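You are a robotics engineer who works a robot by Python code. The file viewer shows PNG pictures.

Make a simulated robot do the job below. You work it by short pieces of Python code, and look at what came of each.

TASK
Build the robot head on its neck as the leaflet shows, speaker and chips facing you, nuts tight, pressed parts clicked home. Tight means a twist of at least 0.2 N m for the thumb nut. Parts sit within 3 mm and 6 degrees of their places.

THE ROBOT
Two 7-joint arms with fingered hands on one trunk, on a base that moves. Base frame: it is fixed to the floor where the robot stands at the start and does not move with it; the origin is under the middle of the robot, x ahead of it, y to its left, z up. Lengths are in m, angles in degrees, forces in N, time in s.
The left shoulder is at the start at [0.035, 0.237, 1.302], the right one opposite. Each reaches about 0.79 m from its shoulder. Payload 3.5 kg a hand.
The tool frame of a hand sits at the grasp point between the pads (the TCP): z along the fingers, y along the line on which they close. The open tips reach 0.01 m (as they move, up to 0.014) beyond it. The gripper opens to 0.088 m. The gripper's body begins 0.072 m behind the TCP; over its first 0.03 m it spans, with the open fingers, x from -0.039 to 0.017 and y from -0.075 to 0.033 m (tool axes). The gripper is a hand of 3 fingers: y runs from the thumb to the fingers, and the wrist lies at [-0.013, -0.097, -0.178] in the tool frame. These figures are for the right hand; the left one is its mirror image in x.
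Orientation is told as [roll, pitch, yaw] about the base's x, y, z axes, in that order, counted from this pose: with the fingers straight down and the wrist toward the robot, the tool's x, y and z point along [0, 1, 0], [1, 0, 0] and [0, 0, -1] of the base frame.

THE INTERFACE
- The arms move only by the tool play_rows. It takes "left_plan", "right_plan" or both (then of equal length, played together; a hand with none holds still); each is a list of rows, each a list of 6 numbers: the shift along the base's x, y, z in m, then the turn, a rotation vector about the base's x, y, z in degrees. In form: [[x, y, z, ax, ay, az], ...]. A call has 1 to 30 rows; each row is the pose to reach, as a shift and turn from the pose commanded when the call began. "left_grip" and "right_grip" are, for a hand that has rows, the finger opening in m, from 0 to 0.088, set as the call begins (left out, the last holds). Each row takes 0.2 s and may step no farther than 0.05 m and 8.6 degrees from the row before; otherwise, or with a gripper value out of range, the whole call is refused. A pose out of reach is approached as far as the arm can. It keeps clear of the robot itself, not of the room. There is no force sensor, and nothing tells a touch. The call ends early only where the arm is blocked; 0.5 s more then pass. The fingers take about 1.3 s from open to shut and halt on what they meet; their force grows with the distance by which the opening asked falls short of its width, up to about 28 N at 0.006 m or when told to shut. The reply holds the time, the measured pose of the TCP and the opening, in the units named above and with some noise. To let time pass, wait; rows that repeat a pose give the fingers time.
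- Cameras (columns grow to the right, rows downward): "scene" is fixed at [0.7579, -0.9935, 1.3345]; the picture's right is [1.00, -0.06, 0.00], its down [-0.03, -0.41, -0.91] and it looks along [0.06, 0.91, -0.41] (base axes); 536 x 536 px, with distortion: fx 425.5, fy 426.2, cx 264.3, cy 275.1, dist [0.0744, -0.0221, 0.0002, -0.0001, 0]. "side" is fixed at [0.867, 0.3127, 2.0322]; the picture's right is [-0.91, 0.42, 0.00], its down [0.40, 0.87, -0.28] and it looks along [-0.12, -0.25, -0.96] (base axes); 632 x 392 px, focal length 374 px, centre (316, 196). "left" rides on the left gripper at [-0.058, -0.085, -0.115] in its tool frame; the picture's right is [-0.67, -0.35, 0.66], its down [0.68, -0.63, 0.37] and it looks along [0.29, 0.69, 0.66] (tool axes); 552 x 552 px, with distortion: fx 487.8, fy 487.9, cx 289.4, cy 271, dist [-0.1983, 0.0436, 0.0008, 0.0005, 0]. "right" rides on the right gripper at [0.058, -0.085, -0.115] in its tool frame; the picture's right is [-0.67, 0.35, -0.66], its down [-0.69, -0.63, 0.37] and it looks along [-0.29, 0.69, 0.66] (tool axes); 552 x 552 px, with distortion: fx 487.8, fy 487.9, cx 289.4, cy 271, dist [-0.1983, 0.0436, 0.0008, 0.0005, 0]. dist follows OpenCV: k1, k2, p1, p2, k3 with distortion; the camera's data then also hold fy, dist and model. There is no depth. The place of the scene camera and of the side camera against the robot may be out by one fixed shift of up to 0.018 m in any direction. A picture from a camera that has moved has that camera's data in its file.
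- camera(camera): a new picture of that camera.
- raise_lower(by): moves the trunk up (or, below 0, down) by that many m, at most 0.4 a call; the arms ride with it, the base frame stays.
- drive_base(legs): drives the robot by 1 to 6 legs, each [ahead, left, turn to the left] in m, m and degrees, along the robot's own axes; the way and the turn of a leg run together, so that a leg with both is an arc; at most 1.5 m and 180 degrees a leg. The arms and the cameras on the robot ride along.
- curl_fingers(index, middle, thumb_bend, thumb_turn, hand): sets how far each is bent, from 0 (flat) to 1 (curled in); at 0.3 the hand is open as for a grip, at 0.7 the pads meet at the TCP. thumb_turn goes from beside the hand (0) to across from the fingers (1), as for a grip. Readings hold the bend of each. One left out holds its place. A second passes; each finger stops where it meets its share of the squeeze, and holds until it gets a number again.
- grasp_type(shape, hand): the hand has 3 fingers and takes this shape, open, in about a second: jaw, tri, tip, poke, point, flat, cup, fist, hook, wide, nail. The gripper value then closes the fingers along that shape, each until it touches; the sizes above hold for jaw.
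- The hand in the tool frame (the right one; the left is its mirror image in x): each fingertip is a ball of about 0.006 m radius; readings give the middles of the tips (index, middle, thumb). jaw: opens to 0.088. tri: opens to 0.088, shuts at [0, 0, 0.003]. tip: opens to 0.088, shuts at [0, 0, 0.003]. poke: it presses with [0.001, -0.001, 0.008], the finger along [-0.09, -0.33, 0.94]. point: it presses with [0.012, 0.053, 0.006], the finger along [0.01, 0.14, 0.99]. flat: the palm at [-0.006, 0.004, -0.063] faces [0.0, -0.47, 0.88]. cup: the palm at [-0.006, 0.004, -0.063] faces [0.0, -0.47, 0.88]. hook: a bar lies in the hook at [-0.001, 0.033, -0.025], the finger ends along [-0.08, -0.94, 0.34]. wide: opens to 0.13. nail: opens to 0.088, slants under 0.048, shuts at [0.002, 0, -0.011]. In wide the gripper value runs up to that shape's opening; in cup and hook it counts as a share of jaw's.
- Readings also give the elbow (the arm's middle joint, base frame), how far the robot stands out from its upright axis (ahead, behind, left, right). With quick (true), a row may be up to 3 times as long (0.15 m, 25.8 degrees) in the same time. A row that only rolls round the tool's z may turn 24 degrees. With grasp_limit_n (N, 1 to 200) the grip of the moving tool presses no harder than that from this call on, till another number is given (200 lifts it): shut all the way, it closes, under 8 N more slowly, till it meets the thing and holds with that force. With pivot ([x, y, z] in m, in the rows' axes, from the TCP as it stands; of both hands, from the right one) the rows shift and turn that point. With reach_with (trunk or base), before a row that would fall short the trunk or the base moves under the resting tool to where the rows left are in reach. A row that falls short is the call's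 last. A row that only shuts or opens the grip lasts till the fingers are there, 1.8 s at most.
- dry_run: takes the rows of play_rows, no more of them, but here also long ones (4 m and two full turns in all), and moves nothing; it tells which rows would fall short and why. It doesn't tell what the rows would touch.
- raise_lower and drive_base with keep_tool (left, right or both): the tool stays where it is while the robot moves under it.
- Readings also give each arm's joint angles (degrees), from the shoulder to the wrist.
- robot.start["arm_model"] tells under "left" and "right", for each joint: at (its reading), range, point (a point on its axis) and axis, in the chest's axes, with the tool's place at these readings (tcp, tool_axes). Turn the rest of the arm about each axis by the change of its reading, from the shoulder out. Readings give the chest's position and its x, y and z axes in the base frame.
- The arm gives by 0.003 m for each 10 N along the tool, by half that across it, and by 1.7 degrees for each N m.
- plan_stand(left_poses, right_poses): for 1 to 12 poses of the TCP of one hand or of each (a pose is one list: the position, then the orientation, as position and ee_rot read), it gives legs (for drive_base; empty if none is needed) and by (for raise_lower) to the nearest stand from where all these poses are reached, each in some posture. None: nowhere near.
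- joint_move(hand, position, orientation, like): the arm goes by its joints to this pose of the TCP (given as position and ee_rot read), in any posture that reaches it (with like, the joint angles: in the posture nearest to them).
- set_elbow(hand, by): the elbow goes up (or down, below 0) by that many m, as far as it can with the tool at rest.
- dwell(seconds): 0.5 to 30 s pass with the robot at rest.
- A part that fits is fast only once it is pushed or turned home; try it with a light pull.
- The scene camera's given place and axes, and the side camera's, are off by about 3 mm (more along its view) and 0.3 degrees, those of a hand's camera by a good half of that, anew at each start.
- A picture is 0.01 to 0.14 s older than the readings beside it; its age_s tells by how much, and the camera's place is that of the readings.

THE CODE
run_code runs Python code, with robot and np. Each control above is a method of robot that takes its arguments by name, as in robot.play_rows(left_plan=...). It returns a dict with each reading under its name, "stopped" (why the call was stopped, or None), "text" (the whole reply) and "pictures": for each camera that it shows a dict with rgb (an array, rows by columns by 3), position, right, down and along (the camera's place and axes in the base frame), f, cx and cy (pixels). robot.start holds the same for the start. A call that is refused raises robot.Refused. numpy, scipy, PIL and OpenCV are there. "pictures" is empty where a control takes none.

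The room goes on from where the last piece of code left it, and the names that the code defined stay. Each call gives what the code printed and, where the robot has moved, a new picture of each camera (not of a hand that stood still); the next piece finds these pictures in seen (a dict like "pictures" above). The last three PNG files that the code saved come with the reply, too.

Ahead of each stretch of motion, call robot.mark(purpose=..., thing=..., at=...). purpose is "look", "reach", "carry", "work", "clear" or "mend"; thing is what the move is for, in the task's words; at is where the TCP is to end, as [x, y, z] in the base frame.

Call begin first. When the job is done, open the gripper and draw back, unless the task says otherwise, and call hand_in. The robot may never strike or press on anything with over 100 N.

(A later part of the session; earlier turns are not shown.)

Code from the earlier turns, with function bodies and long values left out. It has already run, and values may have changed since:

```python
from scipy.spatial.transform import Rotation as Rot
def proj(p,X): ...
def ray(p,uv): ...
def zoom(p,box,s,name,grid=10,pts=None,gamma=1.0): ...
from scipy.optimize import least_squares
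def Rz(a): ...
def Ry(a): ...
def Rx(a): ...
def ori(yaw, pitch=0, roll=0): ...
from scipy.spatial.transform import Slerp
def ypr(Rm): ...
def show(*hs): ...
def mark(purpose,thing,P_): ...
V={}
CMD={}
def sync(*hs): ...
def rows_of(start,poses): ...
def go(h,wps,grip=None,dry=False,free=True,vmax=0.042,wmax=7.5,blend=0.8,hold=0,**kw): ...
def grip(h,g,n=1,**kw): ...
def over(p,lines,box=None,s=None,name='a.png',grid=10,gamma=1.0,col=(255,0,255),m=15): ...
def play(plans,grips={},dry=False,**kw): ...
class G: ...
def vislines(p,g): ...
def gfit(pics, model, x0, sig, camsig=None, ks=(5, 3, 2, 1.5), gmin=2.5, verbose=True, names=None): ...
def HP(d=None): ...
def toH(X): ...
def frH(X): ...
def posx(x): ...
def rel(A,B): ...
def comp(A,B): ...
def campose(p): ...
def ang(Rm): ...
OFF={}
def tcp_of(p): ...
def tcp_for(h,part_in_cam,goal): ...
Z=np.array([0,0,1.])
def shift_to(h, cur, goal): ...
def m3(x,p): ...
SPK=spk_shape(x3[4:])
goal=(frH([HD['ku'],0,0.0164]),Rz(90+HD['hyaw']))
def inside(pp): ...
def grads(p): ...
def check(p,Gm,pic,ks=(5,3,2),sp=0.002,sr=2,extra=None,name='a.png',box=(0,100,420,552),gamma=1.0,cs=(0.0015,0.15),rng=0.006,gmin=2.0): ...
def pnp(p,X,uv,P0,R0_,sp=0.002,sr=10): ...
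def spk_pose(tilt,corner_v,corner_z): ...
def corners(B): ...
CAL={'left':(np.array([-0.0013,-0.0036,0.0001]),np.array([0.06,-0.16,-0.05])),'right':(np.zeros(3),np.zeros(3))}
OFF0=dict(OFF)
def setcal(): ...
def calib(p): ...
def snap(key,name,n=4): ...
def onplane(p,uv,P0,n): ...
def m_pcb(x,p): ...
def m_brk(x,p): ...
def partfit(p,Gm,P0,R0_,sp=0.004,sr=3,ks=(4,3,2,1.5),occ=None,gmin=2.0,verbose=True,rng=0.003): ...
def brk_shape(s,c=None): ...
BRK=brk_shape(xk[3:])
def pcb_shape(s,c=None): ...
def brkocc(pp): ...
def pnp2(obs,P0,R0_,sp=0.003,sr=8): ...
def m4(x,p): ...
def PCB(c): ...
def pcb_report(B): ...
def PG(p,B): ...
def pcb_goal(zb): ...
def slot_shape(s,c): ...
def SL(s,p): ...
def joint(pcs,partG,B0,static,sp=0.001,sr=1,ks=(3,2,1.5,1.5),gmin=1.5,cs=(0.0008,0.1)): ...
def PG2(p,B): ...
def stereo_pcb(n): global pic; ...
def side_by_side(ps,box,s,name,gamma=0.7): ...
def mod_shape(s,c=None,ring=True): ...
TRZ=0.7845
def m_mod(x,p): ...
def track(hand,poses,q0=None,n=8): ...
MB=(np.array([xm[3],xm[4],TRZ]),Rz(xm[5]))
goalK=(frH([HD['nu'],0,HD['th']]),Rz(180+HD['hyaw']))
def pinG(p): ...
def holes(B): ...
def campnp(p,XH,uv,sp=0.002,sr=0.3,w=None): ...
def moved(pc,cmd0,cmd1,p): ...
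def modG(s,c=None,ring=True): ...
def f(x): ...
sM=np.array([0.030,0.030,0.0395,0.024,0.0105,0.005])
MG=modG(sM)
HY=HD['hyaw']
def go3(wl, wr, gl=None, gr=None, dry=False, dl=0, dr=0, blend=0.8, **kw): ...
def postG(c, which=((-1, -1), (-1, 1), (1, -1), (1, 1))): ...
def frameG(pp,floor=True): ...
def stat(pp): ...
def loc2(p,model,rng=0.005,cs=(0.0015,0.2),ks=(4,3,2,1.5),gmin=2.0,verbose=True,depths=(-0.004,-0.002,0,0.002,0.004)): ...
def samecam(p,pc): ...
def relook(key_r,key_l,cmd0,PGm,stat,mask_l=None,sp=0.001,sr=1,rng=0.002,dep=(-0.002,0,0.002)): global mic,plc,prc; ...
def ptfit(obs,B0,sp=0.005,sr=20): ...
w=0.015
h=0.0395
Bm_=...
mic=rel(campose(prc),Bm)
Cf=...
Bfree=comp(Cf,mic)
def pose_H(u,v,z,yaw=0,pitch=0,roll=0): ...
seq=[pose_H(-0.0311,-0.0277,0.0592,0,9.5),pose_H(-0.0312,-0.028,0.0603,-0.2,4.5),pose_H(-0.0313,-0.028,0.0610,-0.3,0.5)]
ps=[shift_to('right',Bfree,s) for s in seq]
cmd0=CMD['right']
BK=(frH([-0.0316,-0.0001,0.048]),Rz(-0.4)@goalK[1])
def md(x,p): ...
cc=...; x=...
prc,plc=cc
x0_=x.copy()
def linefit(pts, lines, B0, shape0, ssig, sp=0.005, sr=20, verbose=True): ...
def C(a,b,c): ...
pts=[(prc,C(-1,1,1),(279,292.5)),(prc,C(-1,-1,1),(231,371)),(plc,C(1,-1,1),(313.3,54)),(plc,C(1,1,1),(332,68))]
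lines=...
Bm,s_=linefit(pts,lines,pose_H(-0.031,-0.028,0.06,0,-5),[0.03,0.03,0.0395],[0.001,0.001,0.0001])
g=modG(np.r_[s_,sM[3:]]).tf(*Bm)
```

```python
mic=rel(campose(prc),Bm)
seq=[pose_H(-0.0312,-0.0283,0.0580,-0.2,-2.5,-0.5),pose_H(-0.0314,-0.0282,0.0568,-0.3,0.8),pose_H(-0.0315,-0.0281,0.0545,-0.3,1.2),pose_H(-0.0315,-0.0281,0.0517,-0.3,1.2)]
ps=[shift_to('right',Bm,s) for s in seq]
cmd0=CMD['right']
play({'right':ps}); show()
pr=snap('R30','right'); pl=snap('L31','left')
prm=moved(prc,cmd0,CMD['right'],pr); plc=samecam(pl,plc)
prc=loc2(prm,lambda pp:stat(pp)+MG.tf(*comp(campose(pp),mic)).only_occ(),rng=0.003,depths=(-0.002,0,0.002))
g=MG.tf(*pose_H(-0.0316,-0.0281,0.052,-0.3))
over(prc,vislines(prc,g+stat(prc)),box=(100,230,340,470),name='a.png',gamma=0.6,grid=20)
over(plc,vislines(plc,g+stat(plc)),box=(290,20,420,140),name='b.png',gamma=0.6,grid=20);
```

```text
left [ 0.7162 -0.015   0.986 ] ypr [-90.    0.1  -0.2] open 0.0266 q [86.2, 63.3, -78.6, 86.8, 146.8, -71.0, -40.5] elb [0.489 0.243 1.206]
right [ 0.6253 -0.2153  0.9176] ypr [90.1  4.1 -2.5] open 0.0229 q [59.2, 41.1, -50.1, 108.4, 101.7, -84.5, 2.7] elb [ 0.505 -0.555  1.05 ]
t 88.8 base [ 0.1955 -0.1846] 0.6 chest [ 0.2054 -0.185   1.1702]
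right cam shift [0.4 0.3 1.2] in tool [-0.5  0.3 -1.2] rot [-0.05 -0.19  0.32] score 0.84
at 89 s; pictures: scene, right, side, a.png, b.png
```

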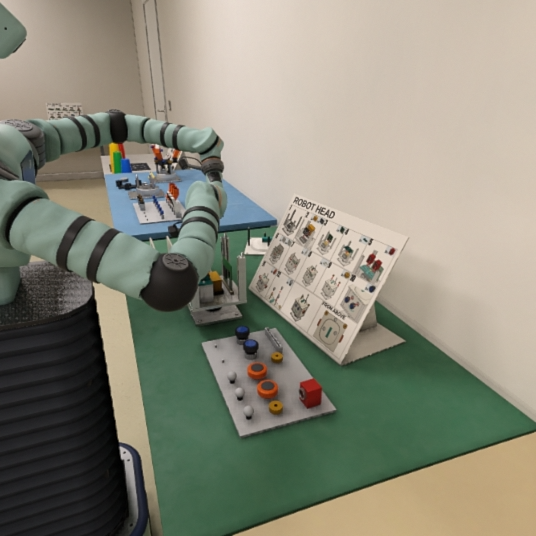

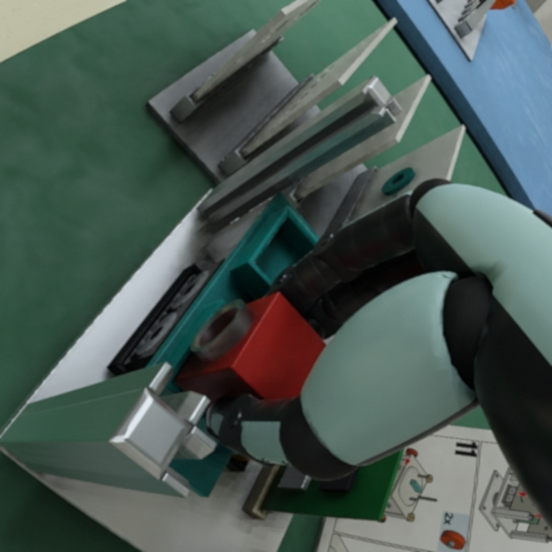

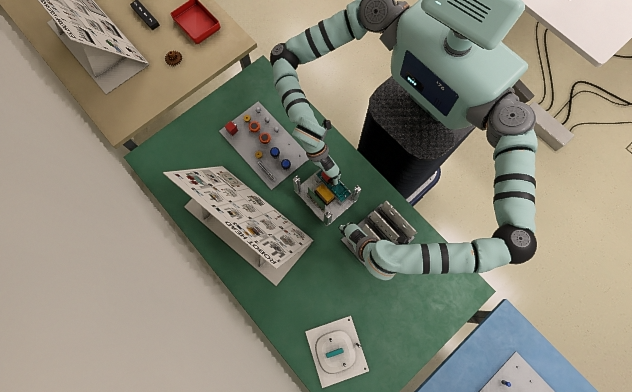

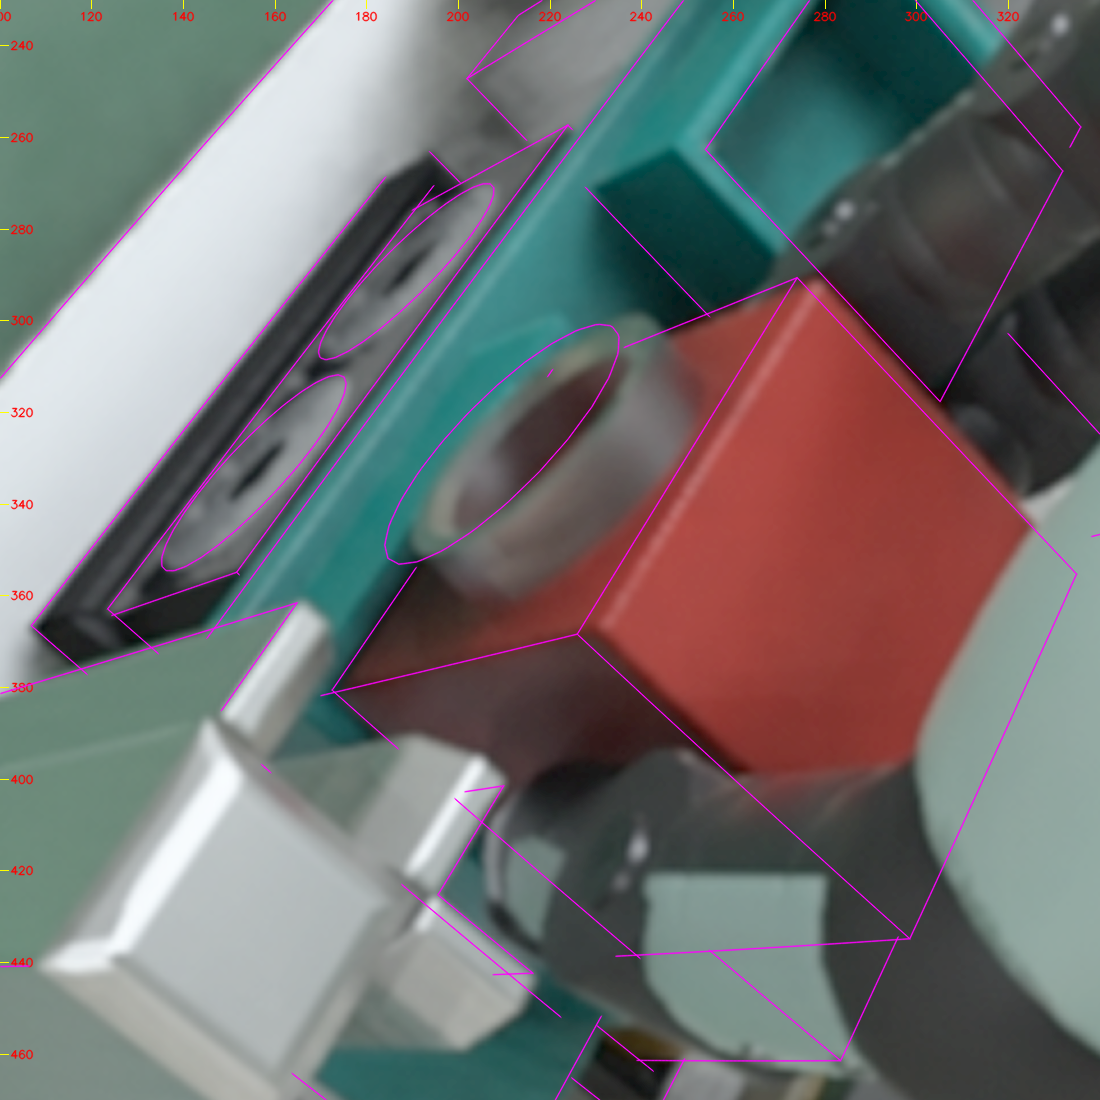

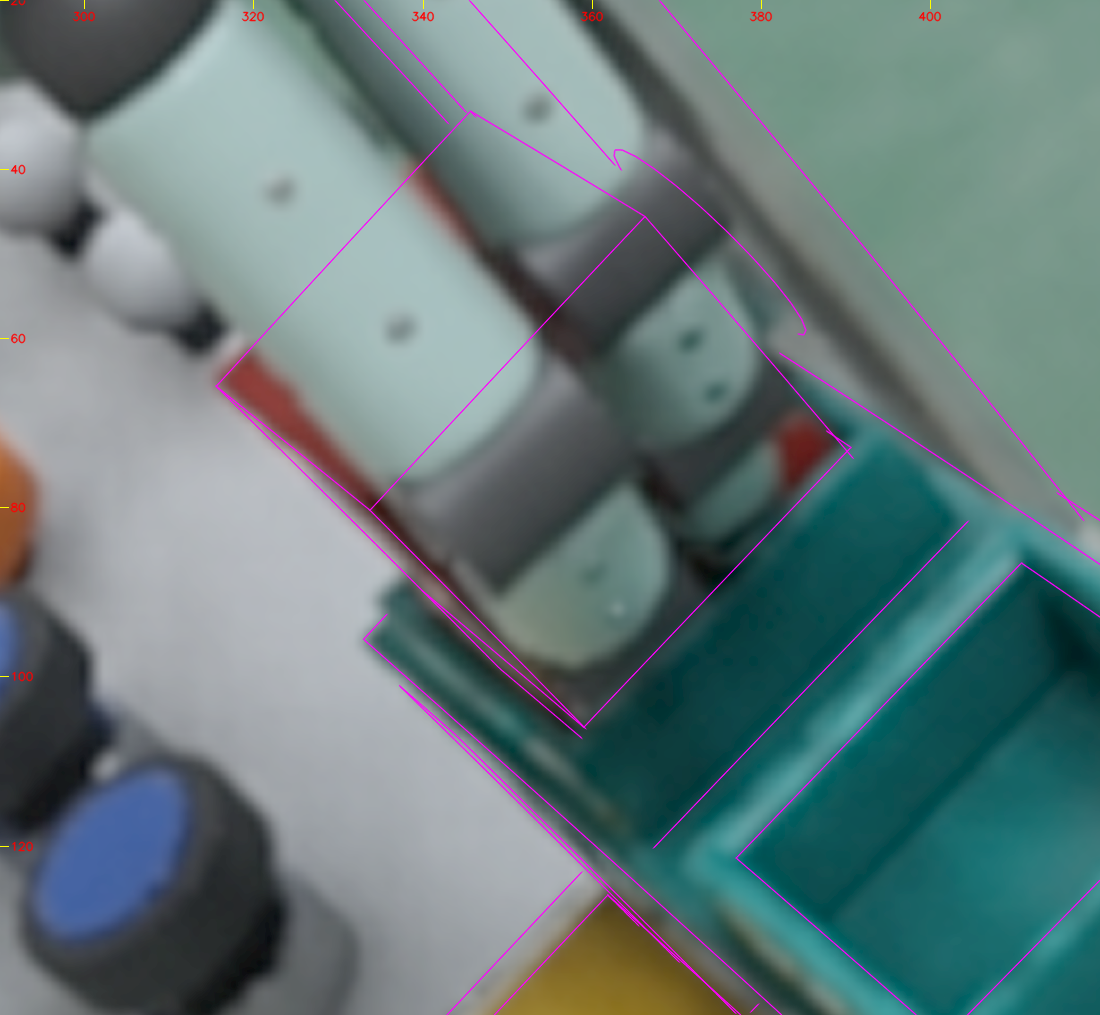

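```python
CAL['right']=(np.array([0.0008,0.002,0.0012]),np.zeros(3)); OFF['right']=(OFF0['right'][0]+CAL['right'][0],OFF0['right'][1])
MAH=pose_H(-0.0316,-0.0281,0.0525,-0.3)
mark('clear','first red module',CMD['right'][0]+0.07*Z)
grip('right',0.044,1)
Pr,Rr=CMD['right']
RB_=ori(94.2,0,0); PB=MB[0]+np.array([0.001,-0.001,0.030])
mark('reach','second red module',PB)
wr=[(Pr+0.03*Z,Rr,0.02),(Pr+np.array([0.005,-0.01,0.078]),RB_),(np.array([0.68,-0.40,0.985]),RB_),(PB+np.array([-0.003,0.01,0.085]),RB_),(PB+0.04*Z,RB_,0.03)]
go('right',wr,grip=0.048,free=False)
p=snap('R31','right')
Bb_=partfit(p,MG,*MB,sp=(0.003,0.003,1e-5),sr=(0.01,0.01,3),ks=(5,3,2,1.5),rng=0.005,gmin=1.5)
print(Bb_[0],ang(Bb_[1]))
over(p,vislines(p,MG.tf(*Bb_)),name='a.png',gamma=0.7,m=60)
pl=snap('L32','left'); plc=samecam(pl,plc)
over(plc,vislines(plc,MG.tf(*MAH)),box=(290,10,420,140),name='b.png',gamma=0.6,grid=20);
```

```text
right open 0.0431 at [ 0.6243 -0.2153  0.9167] ypr [90.1  4.2 -2.5] tips [[0.0051, 0.0277, 0.0028], [-0.0103, 0.0278, 0.0033], [0.0, -0.029, 0.0027]] t 90.2
right 16 rows; at [ 0.7438 -0.6041  0.8517] ypr [94.3  0.1 -0.1] err mm [ 0.7  0.8 -2.8] open 0.047 t 93.9
fit [ 0.0001 -0.0001 -0.      0.0014 -0.0013  0.6083] sd [0.     0.     0.     0.01   0.01   0.1494]
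[(100, 0.42)]
[ 0.7398 -0.6048  0.7835] [ 4.81 -0.    0.  ]
at 94 s; pictures: scene, right, side, a.png, b.png
```

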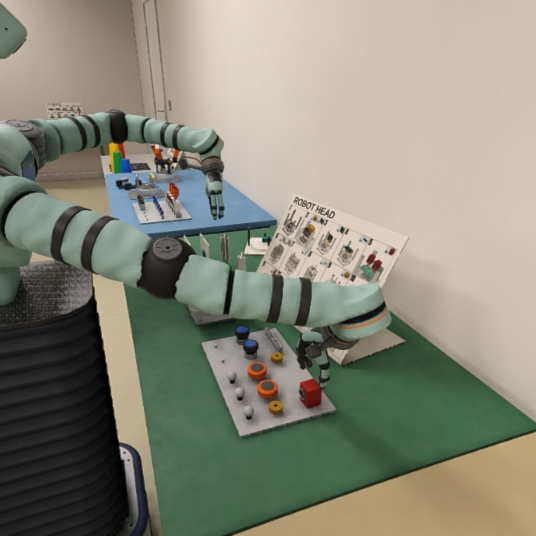

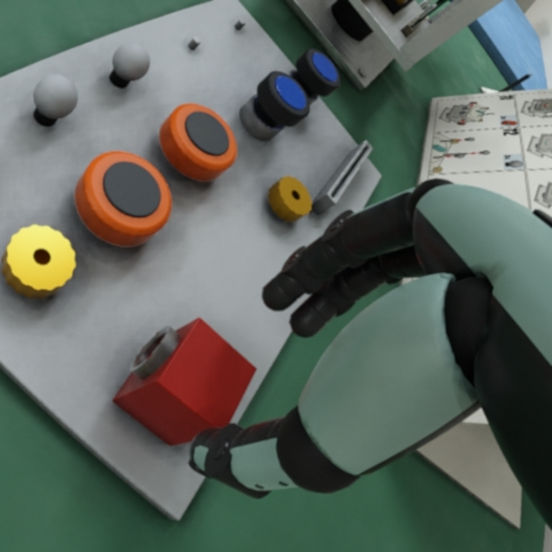

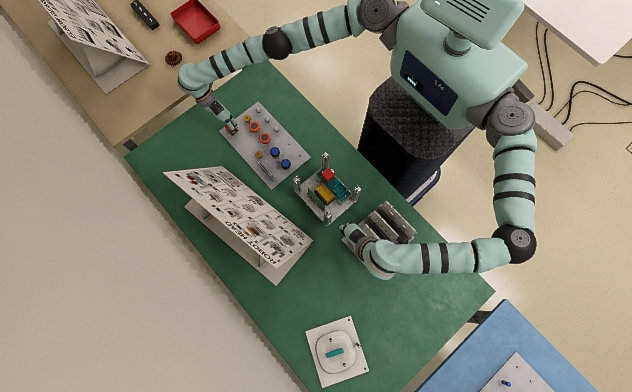

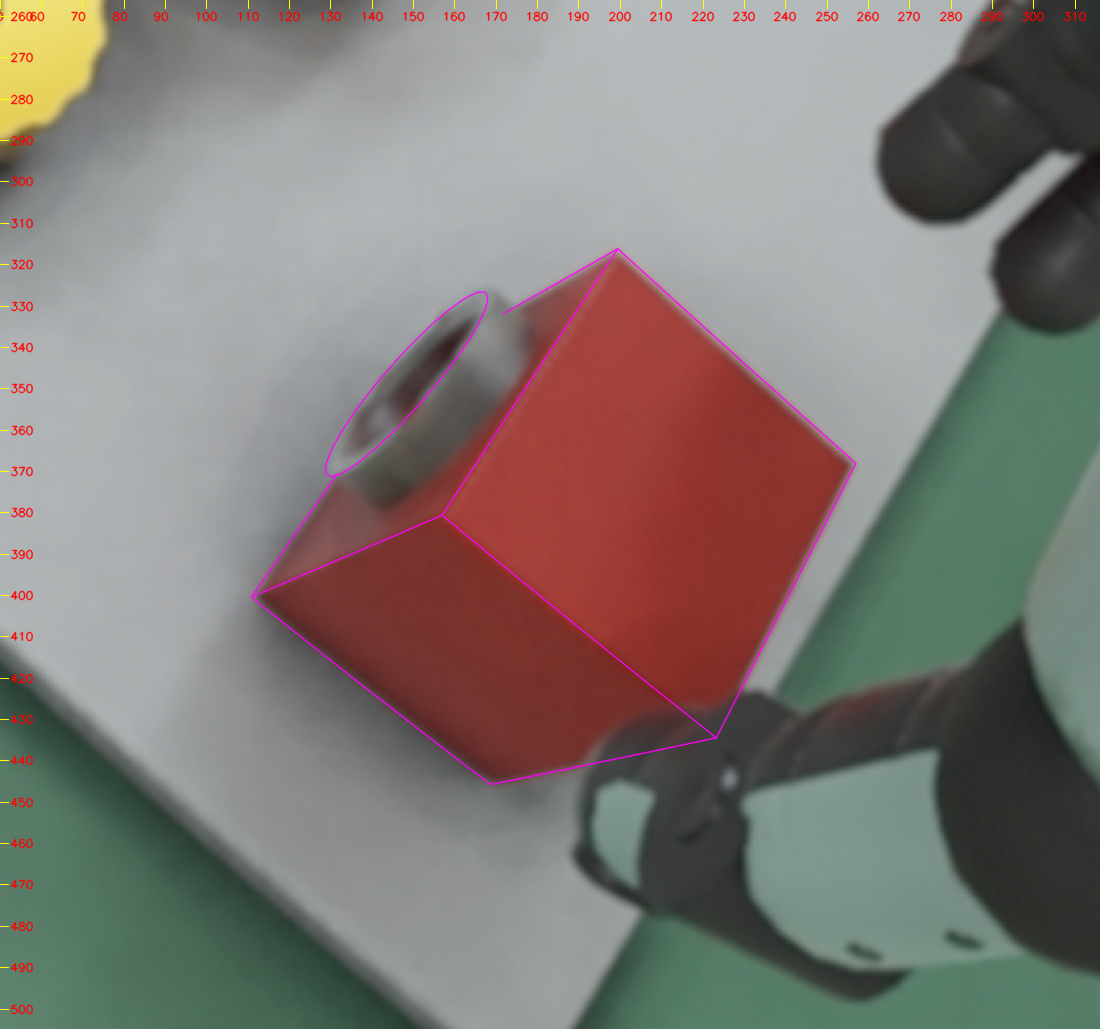

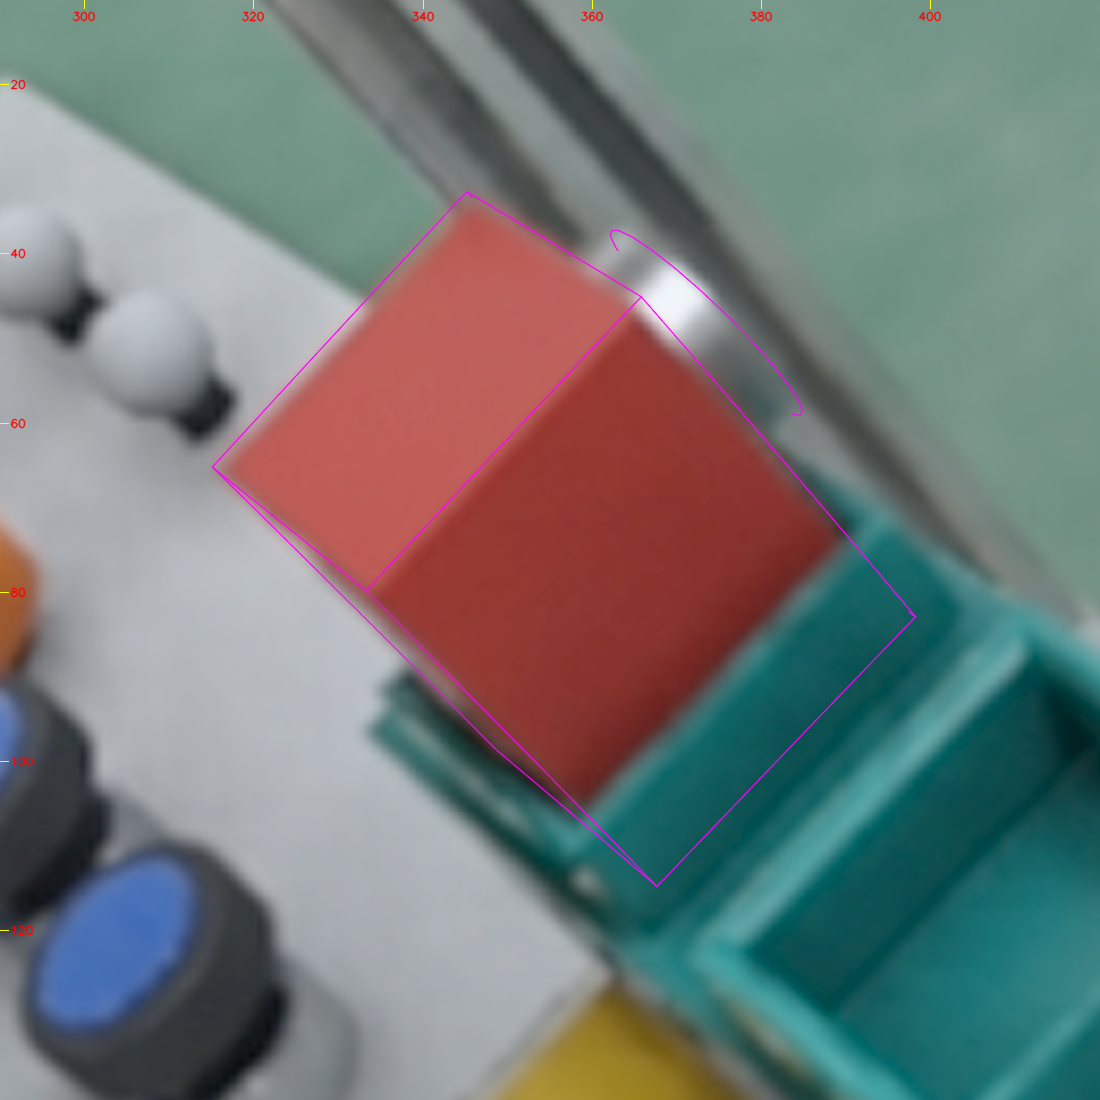

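```python
plc=loc2(plc,lambda pp:stat(pp)+MG.tf(*MAH).only_occ(),rng=0.001,depths=(0,))
def md(x,p): return modG(np.r_[x[3],x[3],x[4],sM[3:]],ring=False).tf(frH([x[0],x[1],0.052]),Rz(HY+x[2]))+BRK.tf(*BK).only_occ()+G().occ(frH([-0.05,-0.046,0.05]),frH([-0.013,-0.009,0.064]))
x,_=gfit([plc],md,[-0.0316,-0.0281,0,0.0295,0.039],[0.0006,0.0006,1,0.001,0.001],ks=(2,1.5,1.5),gmin=1.5,names='u v yaw w h'.split())
over(plc,vislines(plc,md(x,plc)),box=(290,10,420,140),name='b.png',gamma=0.6,grid=20)
p=V['R31']
md2=lambda x,pp: modG(np.r_[x[3],x[3],x[4],x[5:8]]).tf(np.array([x[0],x[1],TRZ]),Rz(x[2]))
x2,_=gfit([p],md2,np.r_[0.7405,-0.6055,4.8,0.0295,0.039,sM[3:]],[0.002,0.002,1,0.001,0.001,0.002,0.001,0.002],ks=(3,2,1.5),gmin=1.5,names='u v yaw w h rz rr rl'.split())
over(p,vislines(p,md2(x2,p)),name='a.png',gamma=0.7,m=25);
```

```text
left cam shift [ 1.2 -0.4  0.6] in tool [ 1.2  0.4 -0.6] rot [0.14 0.08 0.05] score 0.87
u=-0.0313(0.0001)  v=-0.0283(0.0006)  yaw=-2.1700(0.3021)  w=0.0303(0.0001)  h=0.0401(0.0003)
[(74, 0.27)]
u=0.7397(0.0001)  v=-0.6051(0.0001)  yaw=4.6475(0.1309)  w=0.0297(0.0001)  h=0.0387(0.0002)  rz=0.0246(0.0003)  rr=0.0106(0.0001)  rl=0.0049(0.0001)
[(102, 0.12)]
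at 94 s; pictures: b.png, a.png
```

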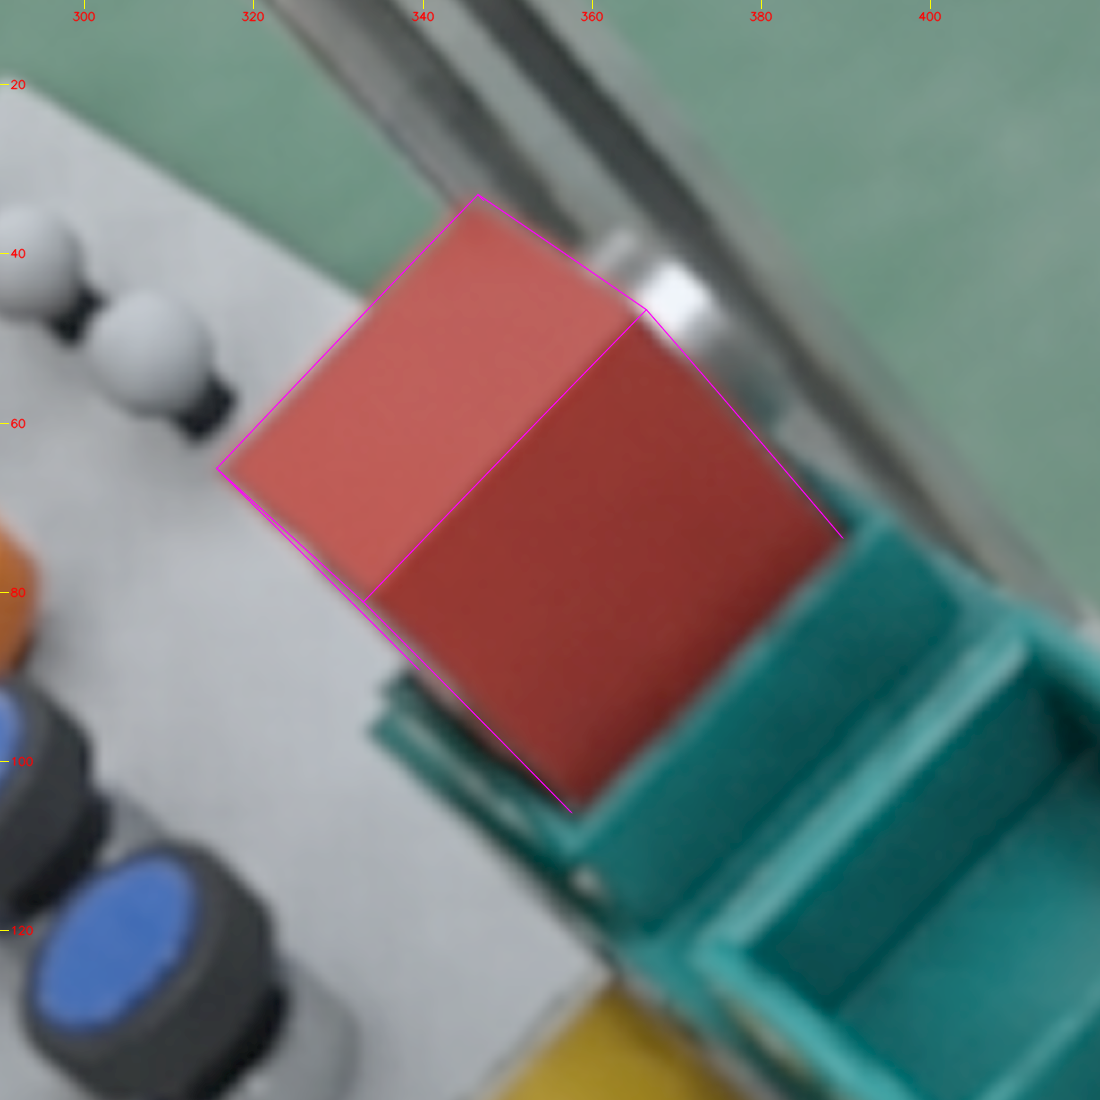

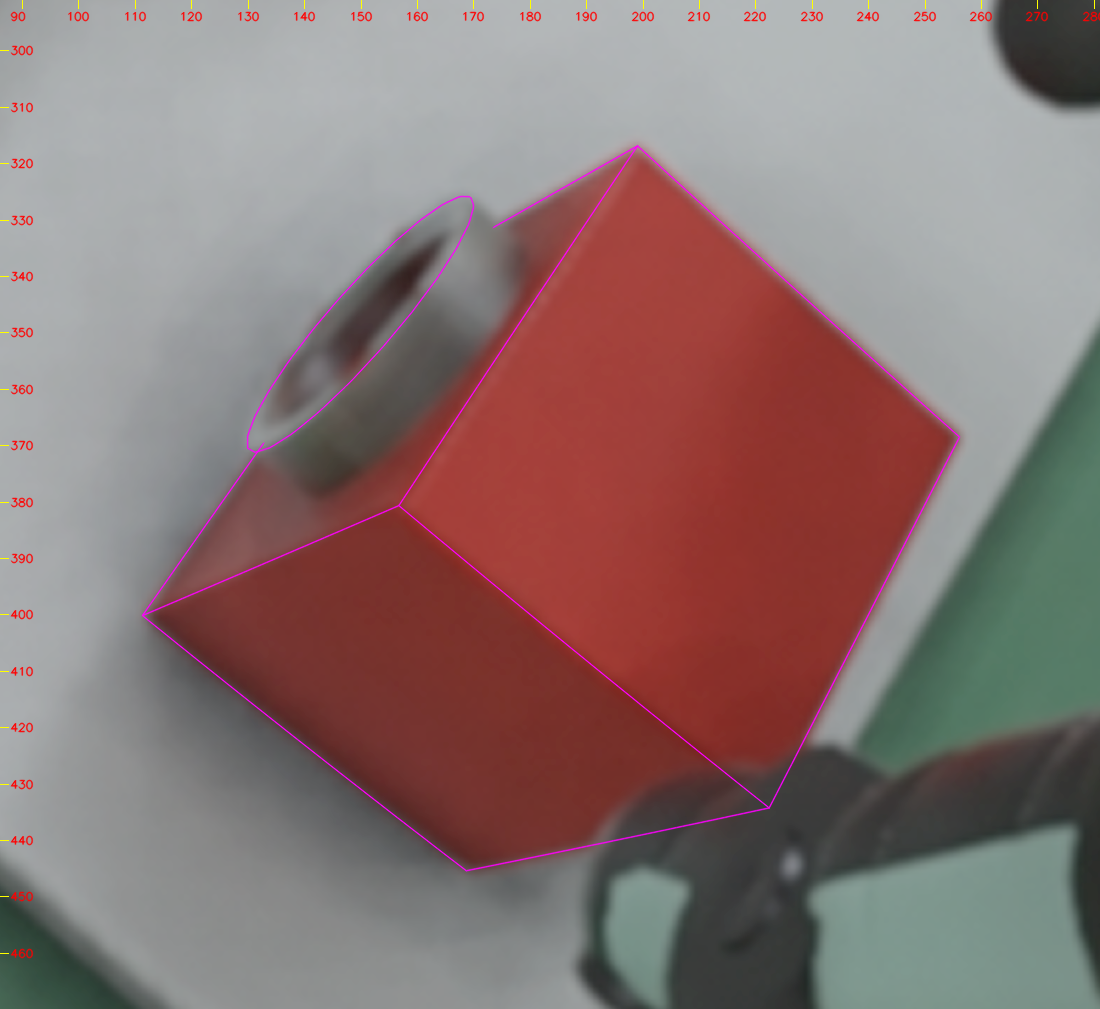

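```python
sM=np.array([0.0299,0.0299,0.039,0.0247,0.0106,0.005]); MG=modG(sM)
MB=(np.array([x2[0],x2[1],TRZ]),Rz(x2[2]))
tg=shift_to('right',tcp_of(p),(MB[0]+MB[1]@np.array([0.0005,0,0.030]),ori(x2[2]+90)))
print(tg[0],tcp_of(p)[0],CMD['right'][0])
cmd0=CMD['right']
go('right',[(tg[0],tg[1],0.02)],free=False)
grip('right',0.0,2,grasp_limit_n=22)
p1=snap('R32','right'); pm=moved(p,cmd0,CMD['right'],p1)
Bm=partfit(pm,MG,*MB,sp=(0.002,0.002,0.001),sr=2,ks=(4,3,2,1.5),rng=0.003,gmin=1.5)
print(Bm[0],ang(Bm[1])); mic=rel(campose(pm),Bm); print('in tool',comp(OFF['right'],mic)[0])
over(pm,vislines(pm,MG.tf(*Bm)),name='a.png',gamma=0.7,m=40);
```

```text
[ 0.7395 -0.6034  0.8184] [ 0.7436 -0.6066  0.8506] [ 0.743  -0.6049  0.8545]
EXTRA {'right hand out of reach, approached as far as the arm can': 'row 3 (row 3: the arm is stretched; short by 0.013 m and 0.0 degrees)'}
right 4 rows; at [ 0.741  -0.6027  0.8327] ypr [94.3  0.1 -0.1] err mm [ 1.5  0.7 14.3] open 0.047 t 94.9
right open 0.0188 at [ 0.7396 -0.6035  0.8345] ypr [94.2  0.2 -0.1] tips [[0.005, 0.012, 0.0031], [-0.0101, 0.0155, 0.0028], [-0.0002, -0.0156, 0.0019]] t 96.6
fit [-0.     -0.     -0.0007  0.6808  0.2425 -0.5043] sd [0.0001 0.0002 0.0004 0.3586 0.1685 0.2298]
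[(44, 0.37)]
[ 0.7392 -0.606   0.7831] [4.14 0.19 0.7 ]
in tool [ 0.001  -0.0009  0.0314]
at 97 s; pictures: scene, right, side, a.png
```

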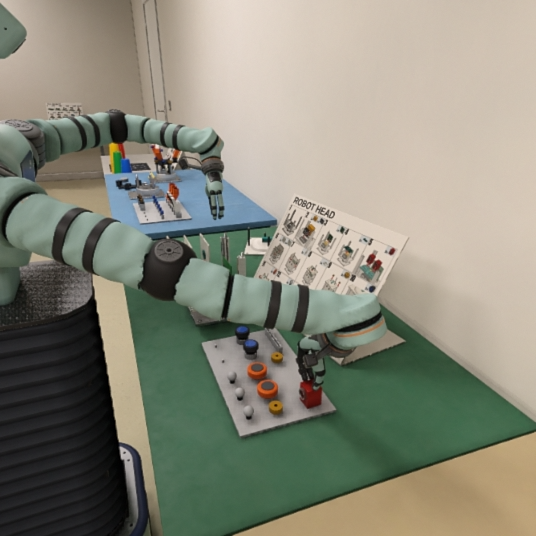

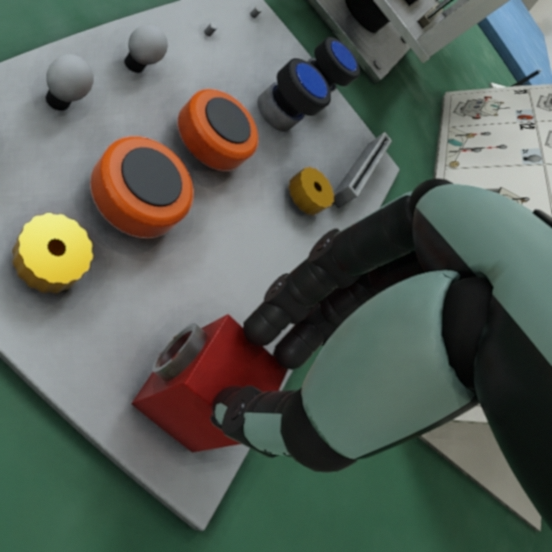

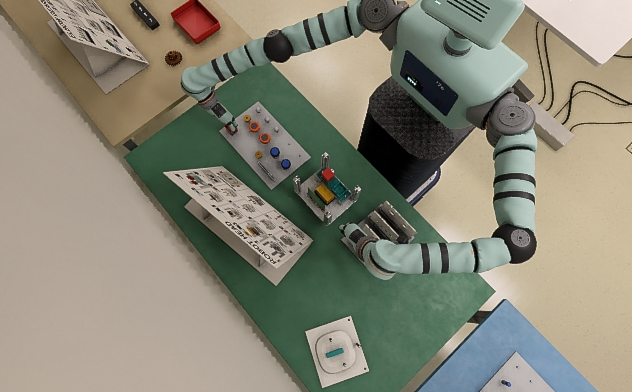

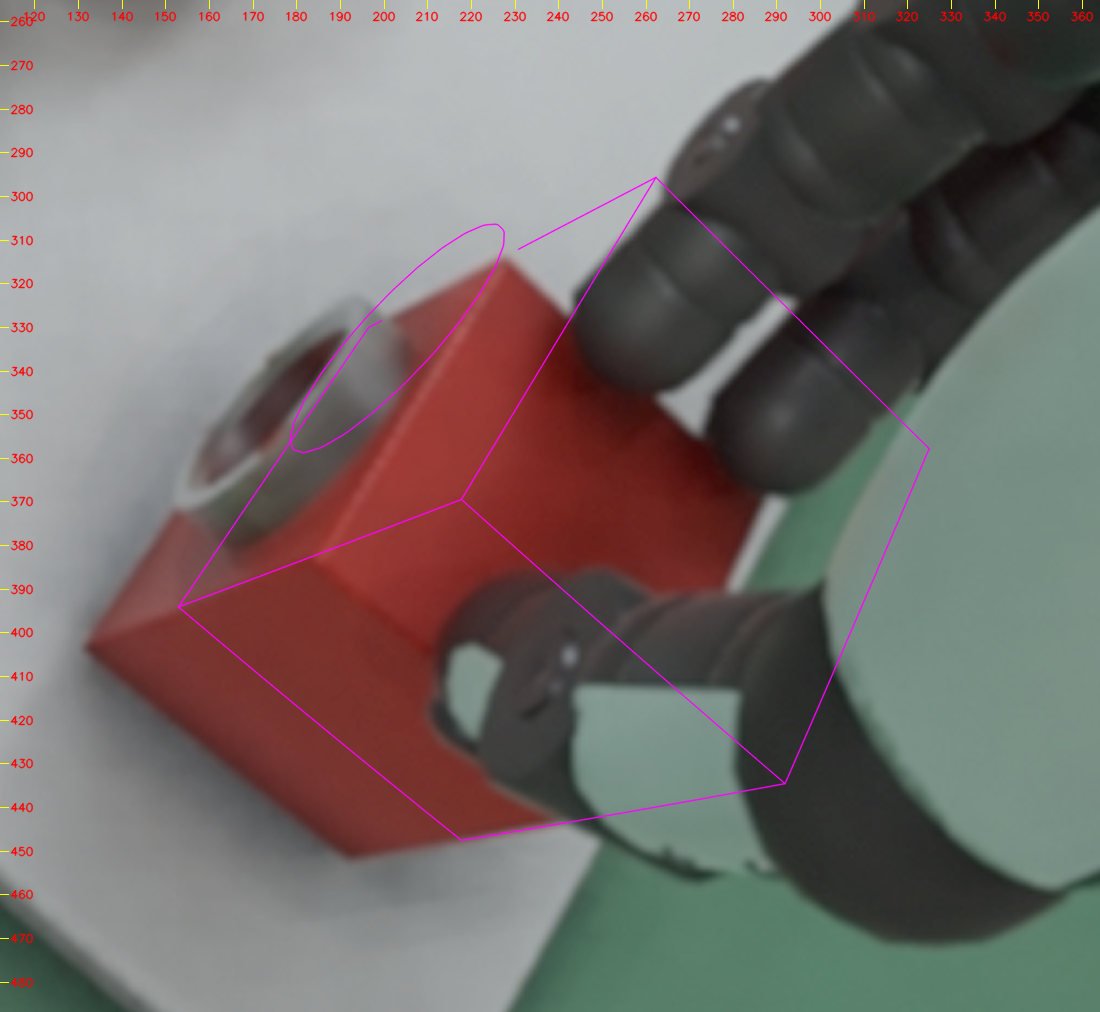

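```python
sync('right'); p1=V['R32']
Bm=partfit(p1,MG,*MB,sp=(0.002,0.002,0.001),sr=2,ks=(4,3,2,1.5),rng=0.004,gmin=1.5)
print(Bm[0],ang(Bm[1]),tcp_of(p1)[0],CMD['right'][0])
over(p1,vislines(p1,MG.tf(*Bm)),name='a.png',gamma=0.7,m=40)
for pi,ro in((3,-3),(5,0),(5,-3),(3,-5),(7,-3)):
    r=robot.dry_run(right_plan=rows_of(CMD['right'],[(MB[0]+np.array([0,0,0.027]),ori(94.6,pi,ro))])); print(pi,ro,r['text'].split('\n')[0])
```

```text
fit [ 0.0008  0.0008 -0.0015 -0.0674 -0.2217 -0.7265] sd [0.0001 0.0001 0.0002 0.1869 0.1131 0.125 ]
[(94, 0.17)]
[ 0.7418 -0.6054  0.7828] [ 3.92 -0.22 -0.08] [ 0.7422 -0.605   0.8336] [ 0.7396 -0.6035  0.8345]
3 -3 every row is in reach
5 0 every row is in reach
5 -3 every row is in reach
3 -5 every row is in reach
7 -3 every row is in reach
at 97 s; pictures: scene, side, a.png
```

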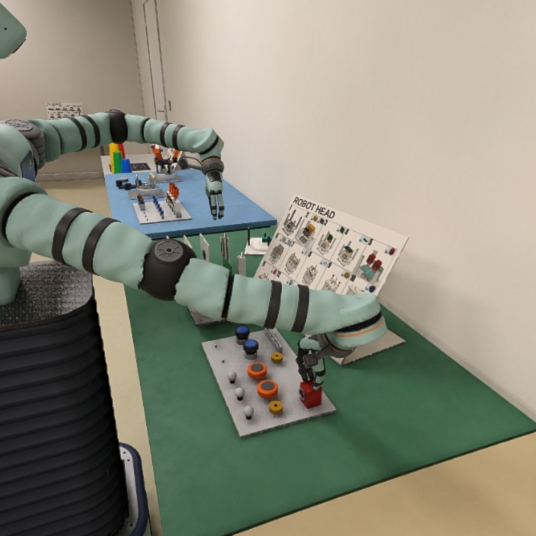

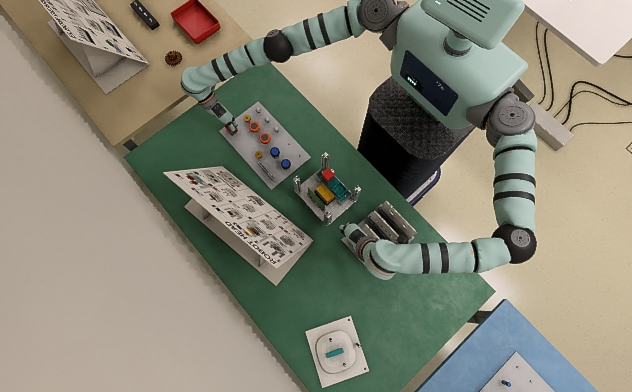

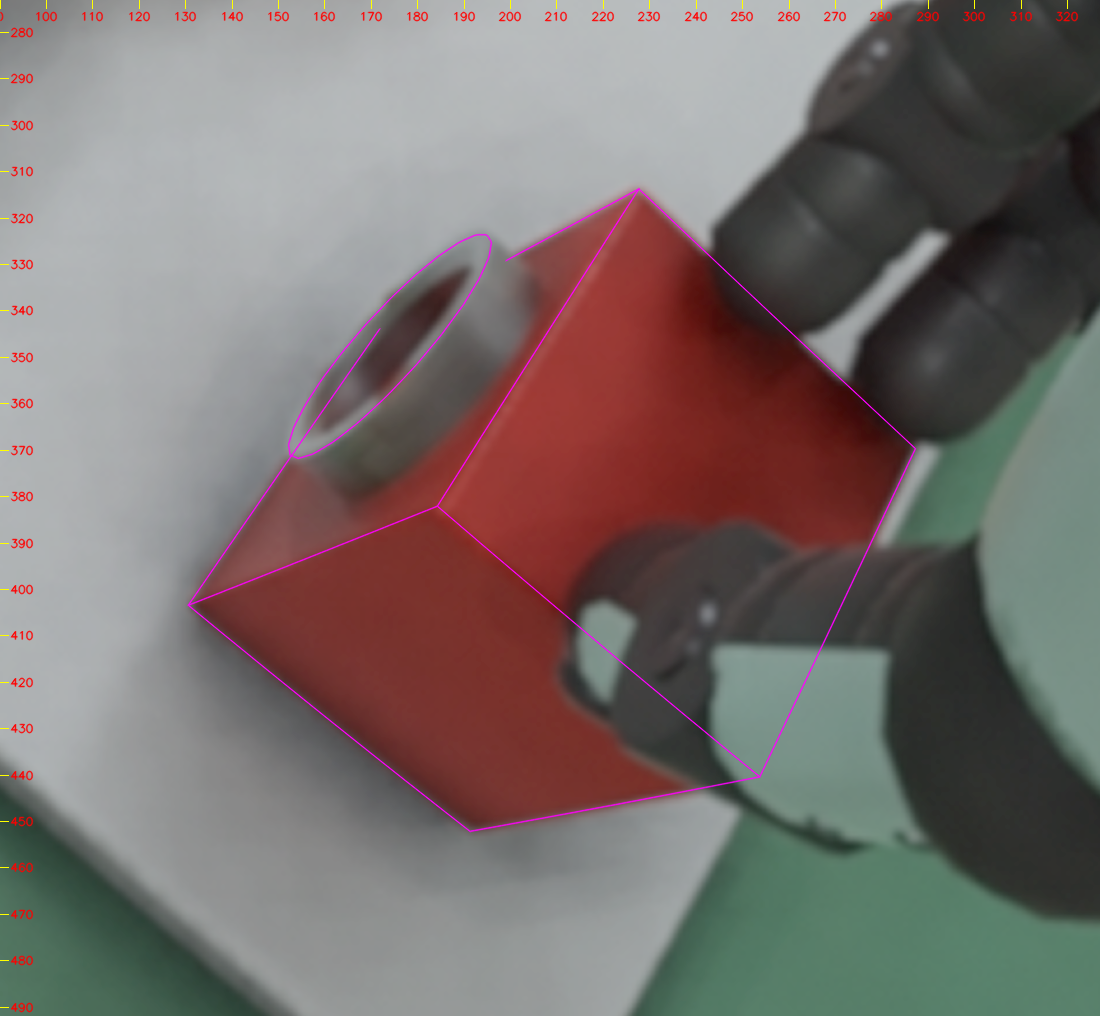

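```python
class Short(Exception): pass
_play0=play
def play(plans,grips={},dry=False,**kw):
    r=_play0(plans,grips,dry,**kw)
    if not dry:
        extra={k_:v for k_,v in r.items() if k_ not in robot.start and k_!='pictures' and 'allow a turn' not in k_}
        if r.get('stopped') or extra: show(); raise Short(str(r.get('stopped'))+str(extra))
    return r
mark('mend','second red module',MB[0]+0.03*Z)
tg=(np.array([0.7403,-0.6045,0.8155]),ori(94.2,4,-3))
Pr,Rr=CMD['right']
play({'right':[(Pr,Rr),(Pr*0.9+0.1*tg[0],ori(94.2,1.5,-1)),(Pr*0.45+0.55*tg[0],ori(94.2,3.5,-2.5)),tg]},{'right':0.046}); show()
grip('right',0.0,2,grasp_limit_n=22)
p1=snap('R33','right')
Bm=partfit(p1,MG,*MB,sp=(0.002,0.002,0.002),sr=2,ks=(4,3,2,1.5),rng=0.004,gmin=1.5)
print(Bm[0],ang(Bm[1])); mic=rel(campose(p1),Bm); print('in tool',comp(OFF['right'],mic)[0])
over(p1,vislines(p1,MG.tf(*Bm)),name='a.png',gamma=0.7,m=40);
```

```text
left [ 0.7157 -0.0154  0.9876] ypr [-90.    0.1  -0.2] open 0.0266 q [86.3, 63.3, -78.6, 86.8, 146.8, -71.0, -40.4] elb [0.49  0.243 1.202]
right [ 0.7401 -0.6046  0.8151] ypr [94.6  4.2 -2.9] open 0.0466 q [54.3, 50.3, -33.3, 34.7, 130.3, -107.0, -76.7] elb [ 0.481 -0.604  1.065]
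t 99.4 base [ 0.1955 -0.1846] 0.6 chest [ 0.2057 -0.186   1.1705]
right open 0.0224 at [ 0.7401 -0.603   0.8158] ypr [94.6  4.2 -2.9] tips [[0.0061, 0.0171, 0.0025], [-0.01, 0.0171, 0.0038], [-0.0008, -0.0209, 0.0016]] t 101.1
fit [ 0.0005 -0.0001 -0.0013 -1.2009 -0.2332 -0.3588] sd [0.0002 0.0003 0.0006 0.2063 0.1335 0.1522]
[(69, 0.22)]
[ 0.7411 -0.6048  0.7838] [ 4.29 -0.14 -1.22]
in tool [0.0017 0.0018 0.0316]
at 101 s; pictures: scene, right, side, a.png
```

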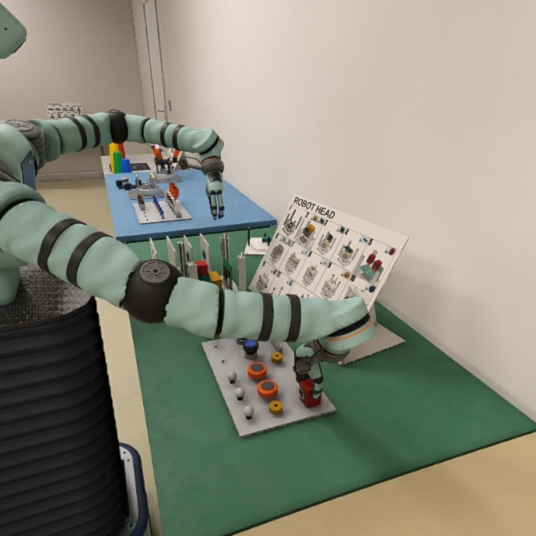

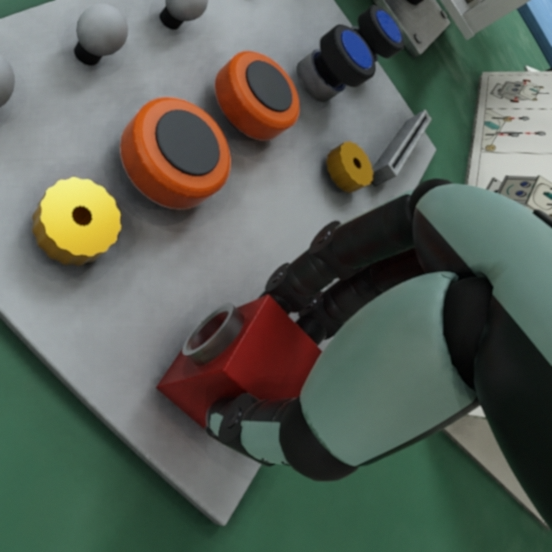

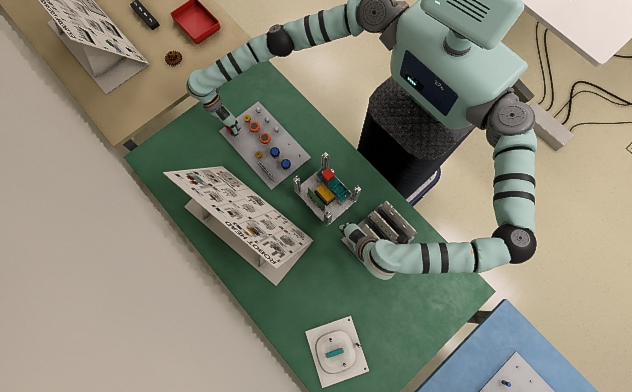

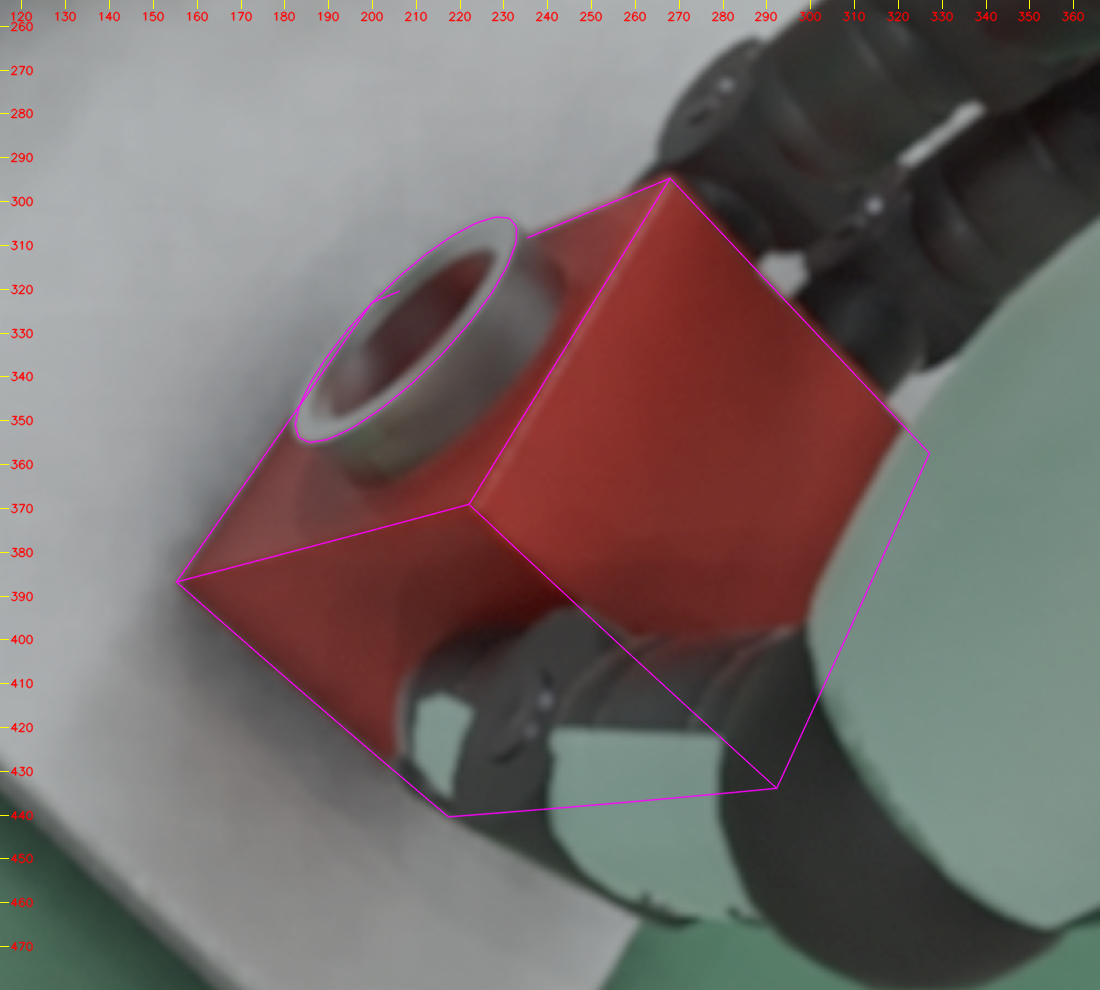

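```python
tB=tcp_for('right',mic,pose_H(-0.0318,0.028,0.073,-0.3,5)); print(tB[0],ypr(tB[1]))
Pr,Rr=CMD['right']
wr=[(Pr+0.03*Z+np.array([-0.002,0.002,0]),Rr,0.025),(np.array([0.69,-0.42,0.985]),tB[1]),(np.array([tB[0][0]+0.003,tB[0][1]-0.02,1.01]),tB[1]),(tB[0]+0.04*Z,tB[1]),(tB[0],tB[1],0.022)]
r=go('right',wr,dry=True,free=False)
assert 'every row' in r['text']
mark('carry','second red module',tB[0]-0.02*Z)
go('right',wr,free=False)
pr=snap('R34','right'); pl=snap('L33','left')
MAH=pose_H(-0.0315,-0.0281,0.0525,-0.3)
def stat(pp): return frameG(pp)+inside(pp)+BRK.tf(*BK)+SPK.tf(*goal)+MG.tf(*MAH)
prc=loc2(pr,lambda pp:stat(pp)+MG.tf(*comp(campose(pp),mic)).only_occ())
Bm=comp(campose(prc),mic); print(toH(Bm[0]),ang(HP()[1].T@Bm[1]))
plc=samecam(pl,plc)
over(prc,vislines(prc,stat(prc)+MG.tf(*Bm)),box=(0,100,420,552),name='a.png',gamma=0.7,grid=20)
over(plc,vislines(plc,stat(plc)+MG.tf(*Bm)),box=(300,0,500,200),name='b.png',gamma=0.6,grid=20);
```

```text
[ 0.6267 -0.1619  0.9421] [90.5487  2.8539  2.2337]
every row is in reach
right fingertips at the last pose, as now bent (base frame): [[0.635, 0.039, 0.939], [0.65, 0.043, 0.938], [0.651, 0.005, 0.941]]
right 17 rows; at [ 0.6255 -0.1595  0.9428] ypr [90.8  2.9  2.4] err mm [-1.2  2.4  0.7] open 0.0223 t 105.5
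right cam shift [ 0.2  0.4 -1.4] in tool [-0.2  0.5  1.4] rot [-0.14  0.35 -0.02] score 0.81
[-0.0324  0.0292  0.0729] [-0.34  4.78  0.18]
at 106 s; pictures: scene, right, side, a.png, b.png
```

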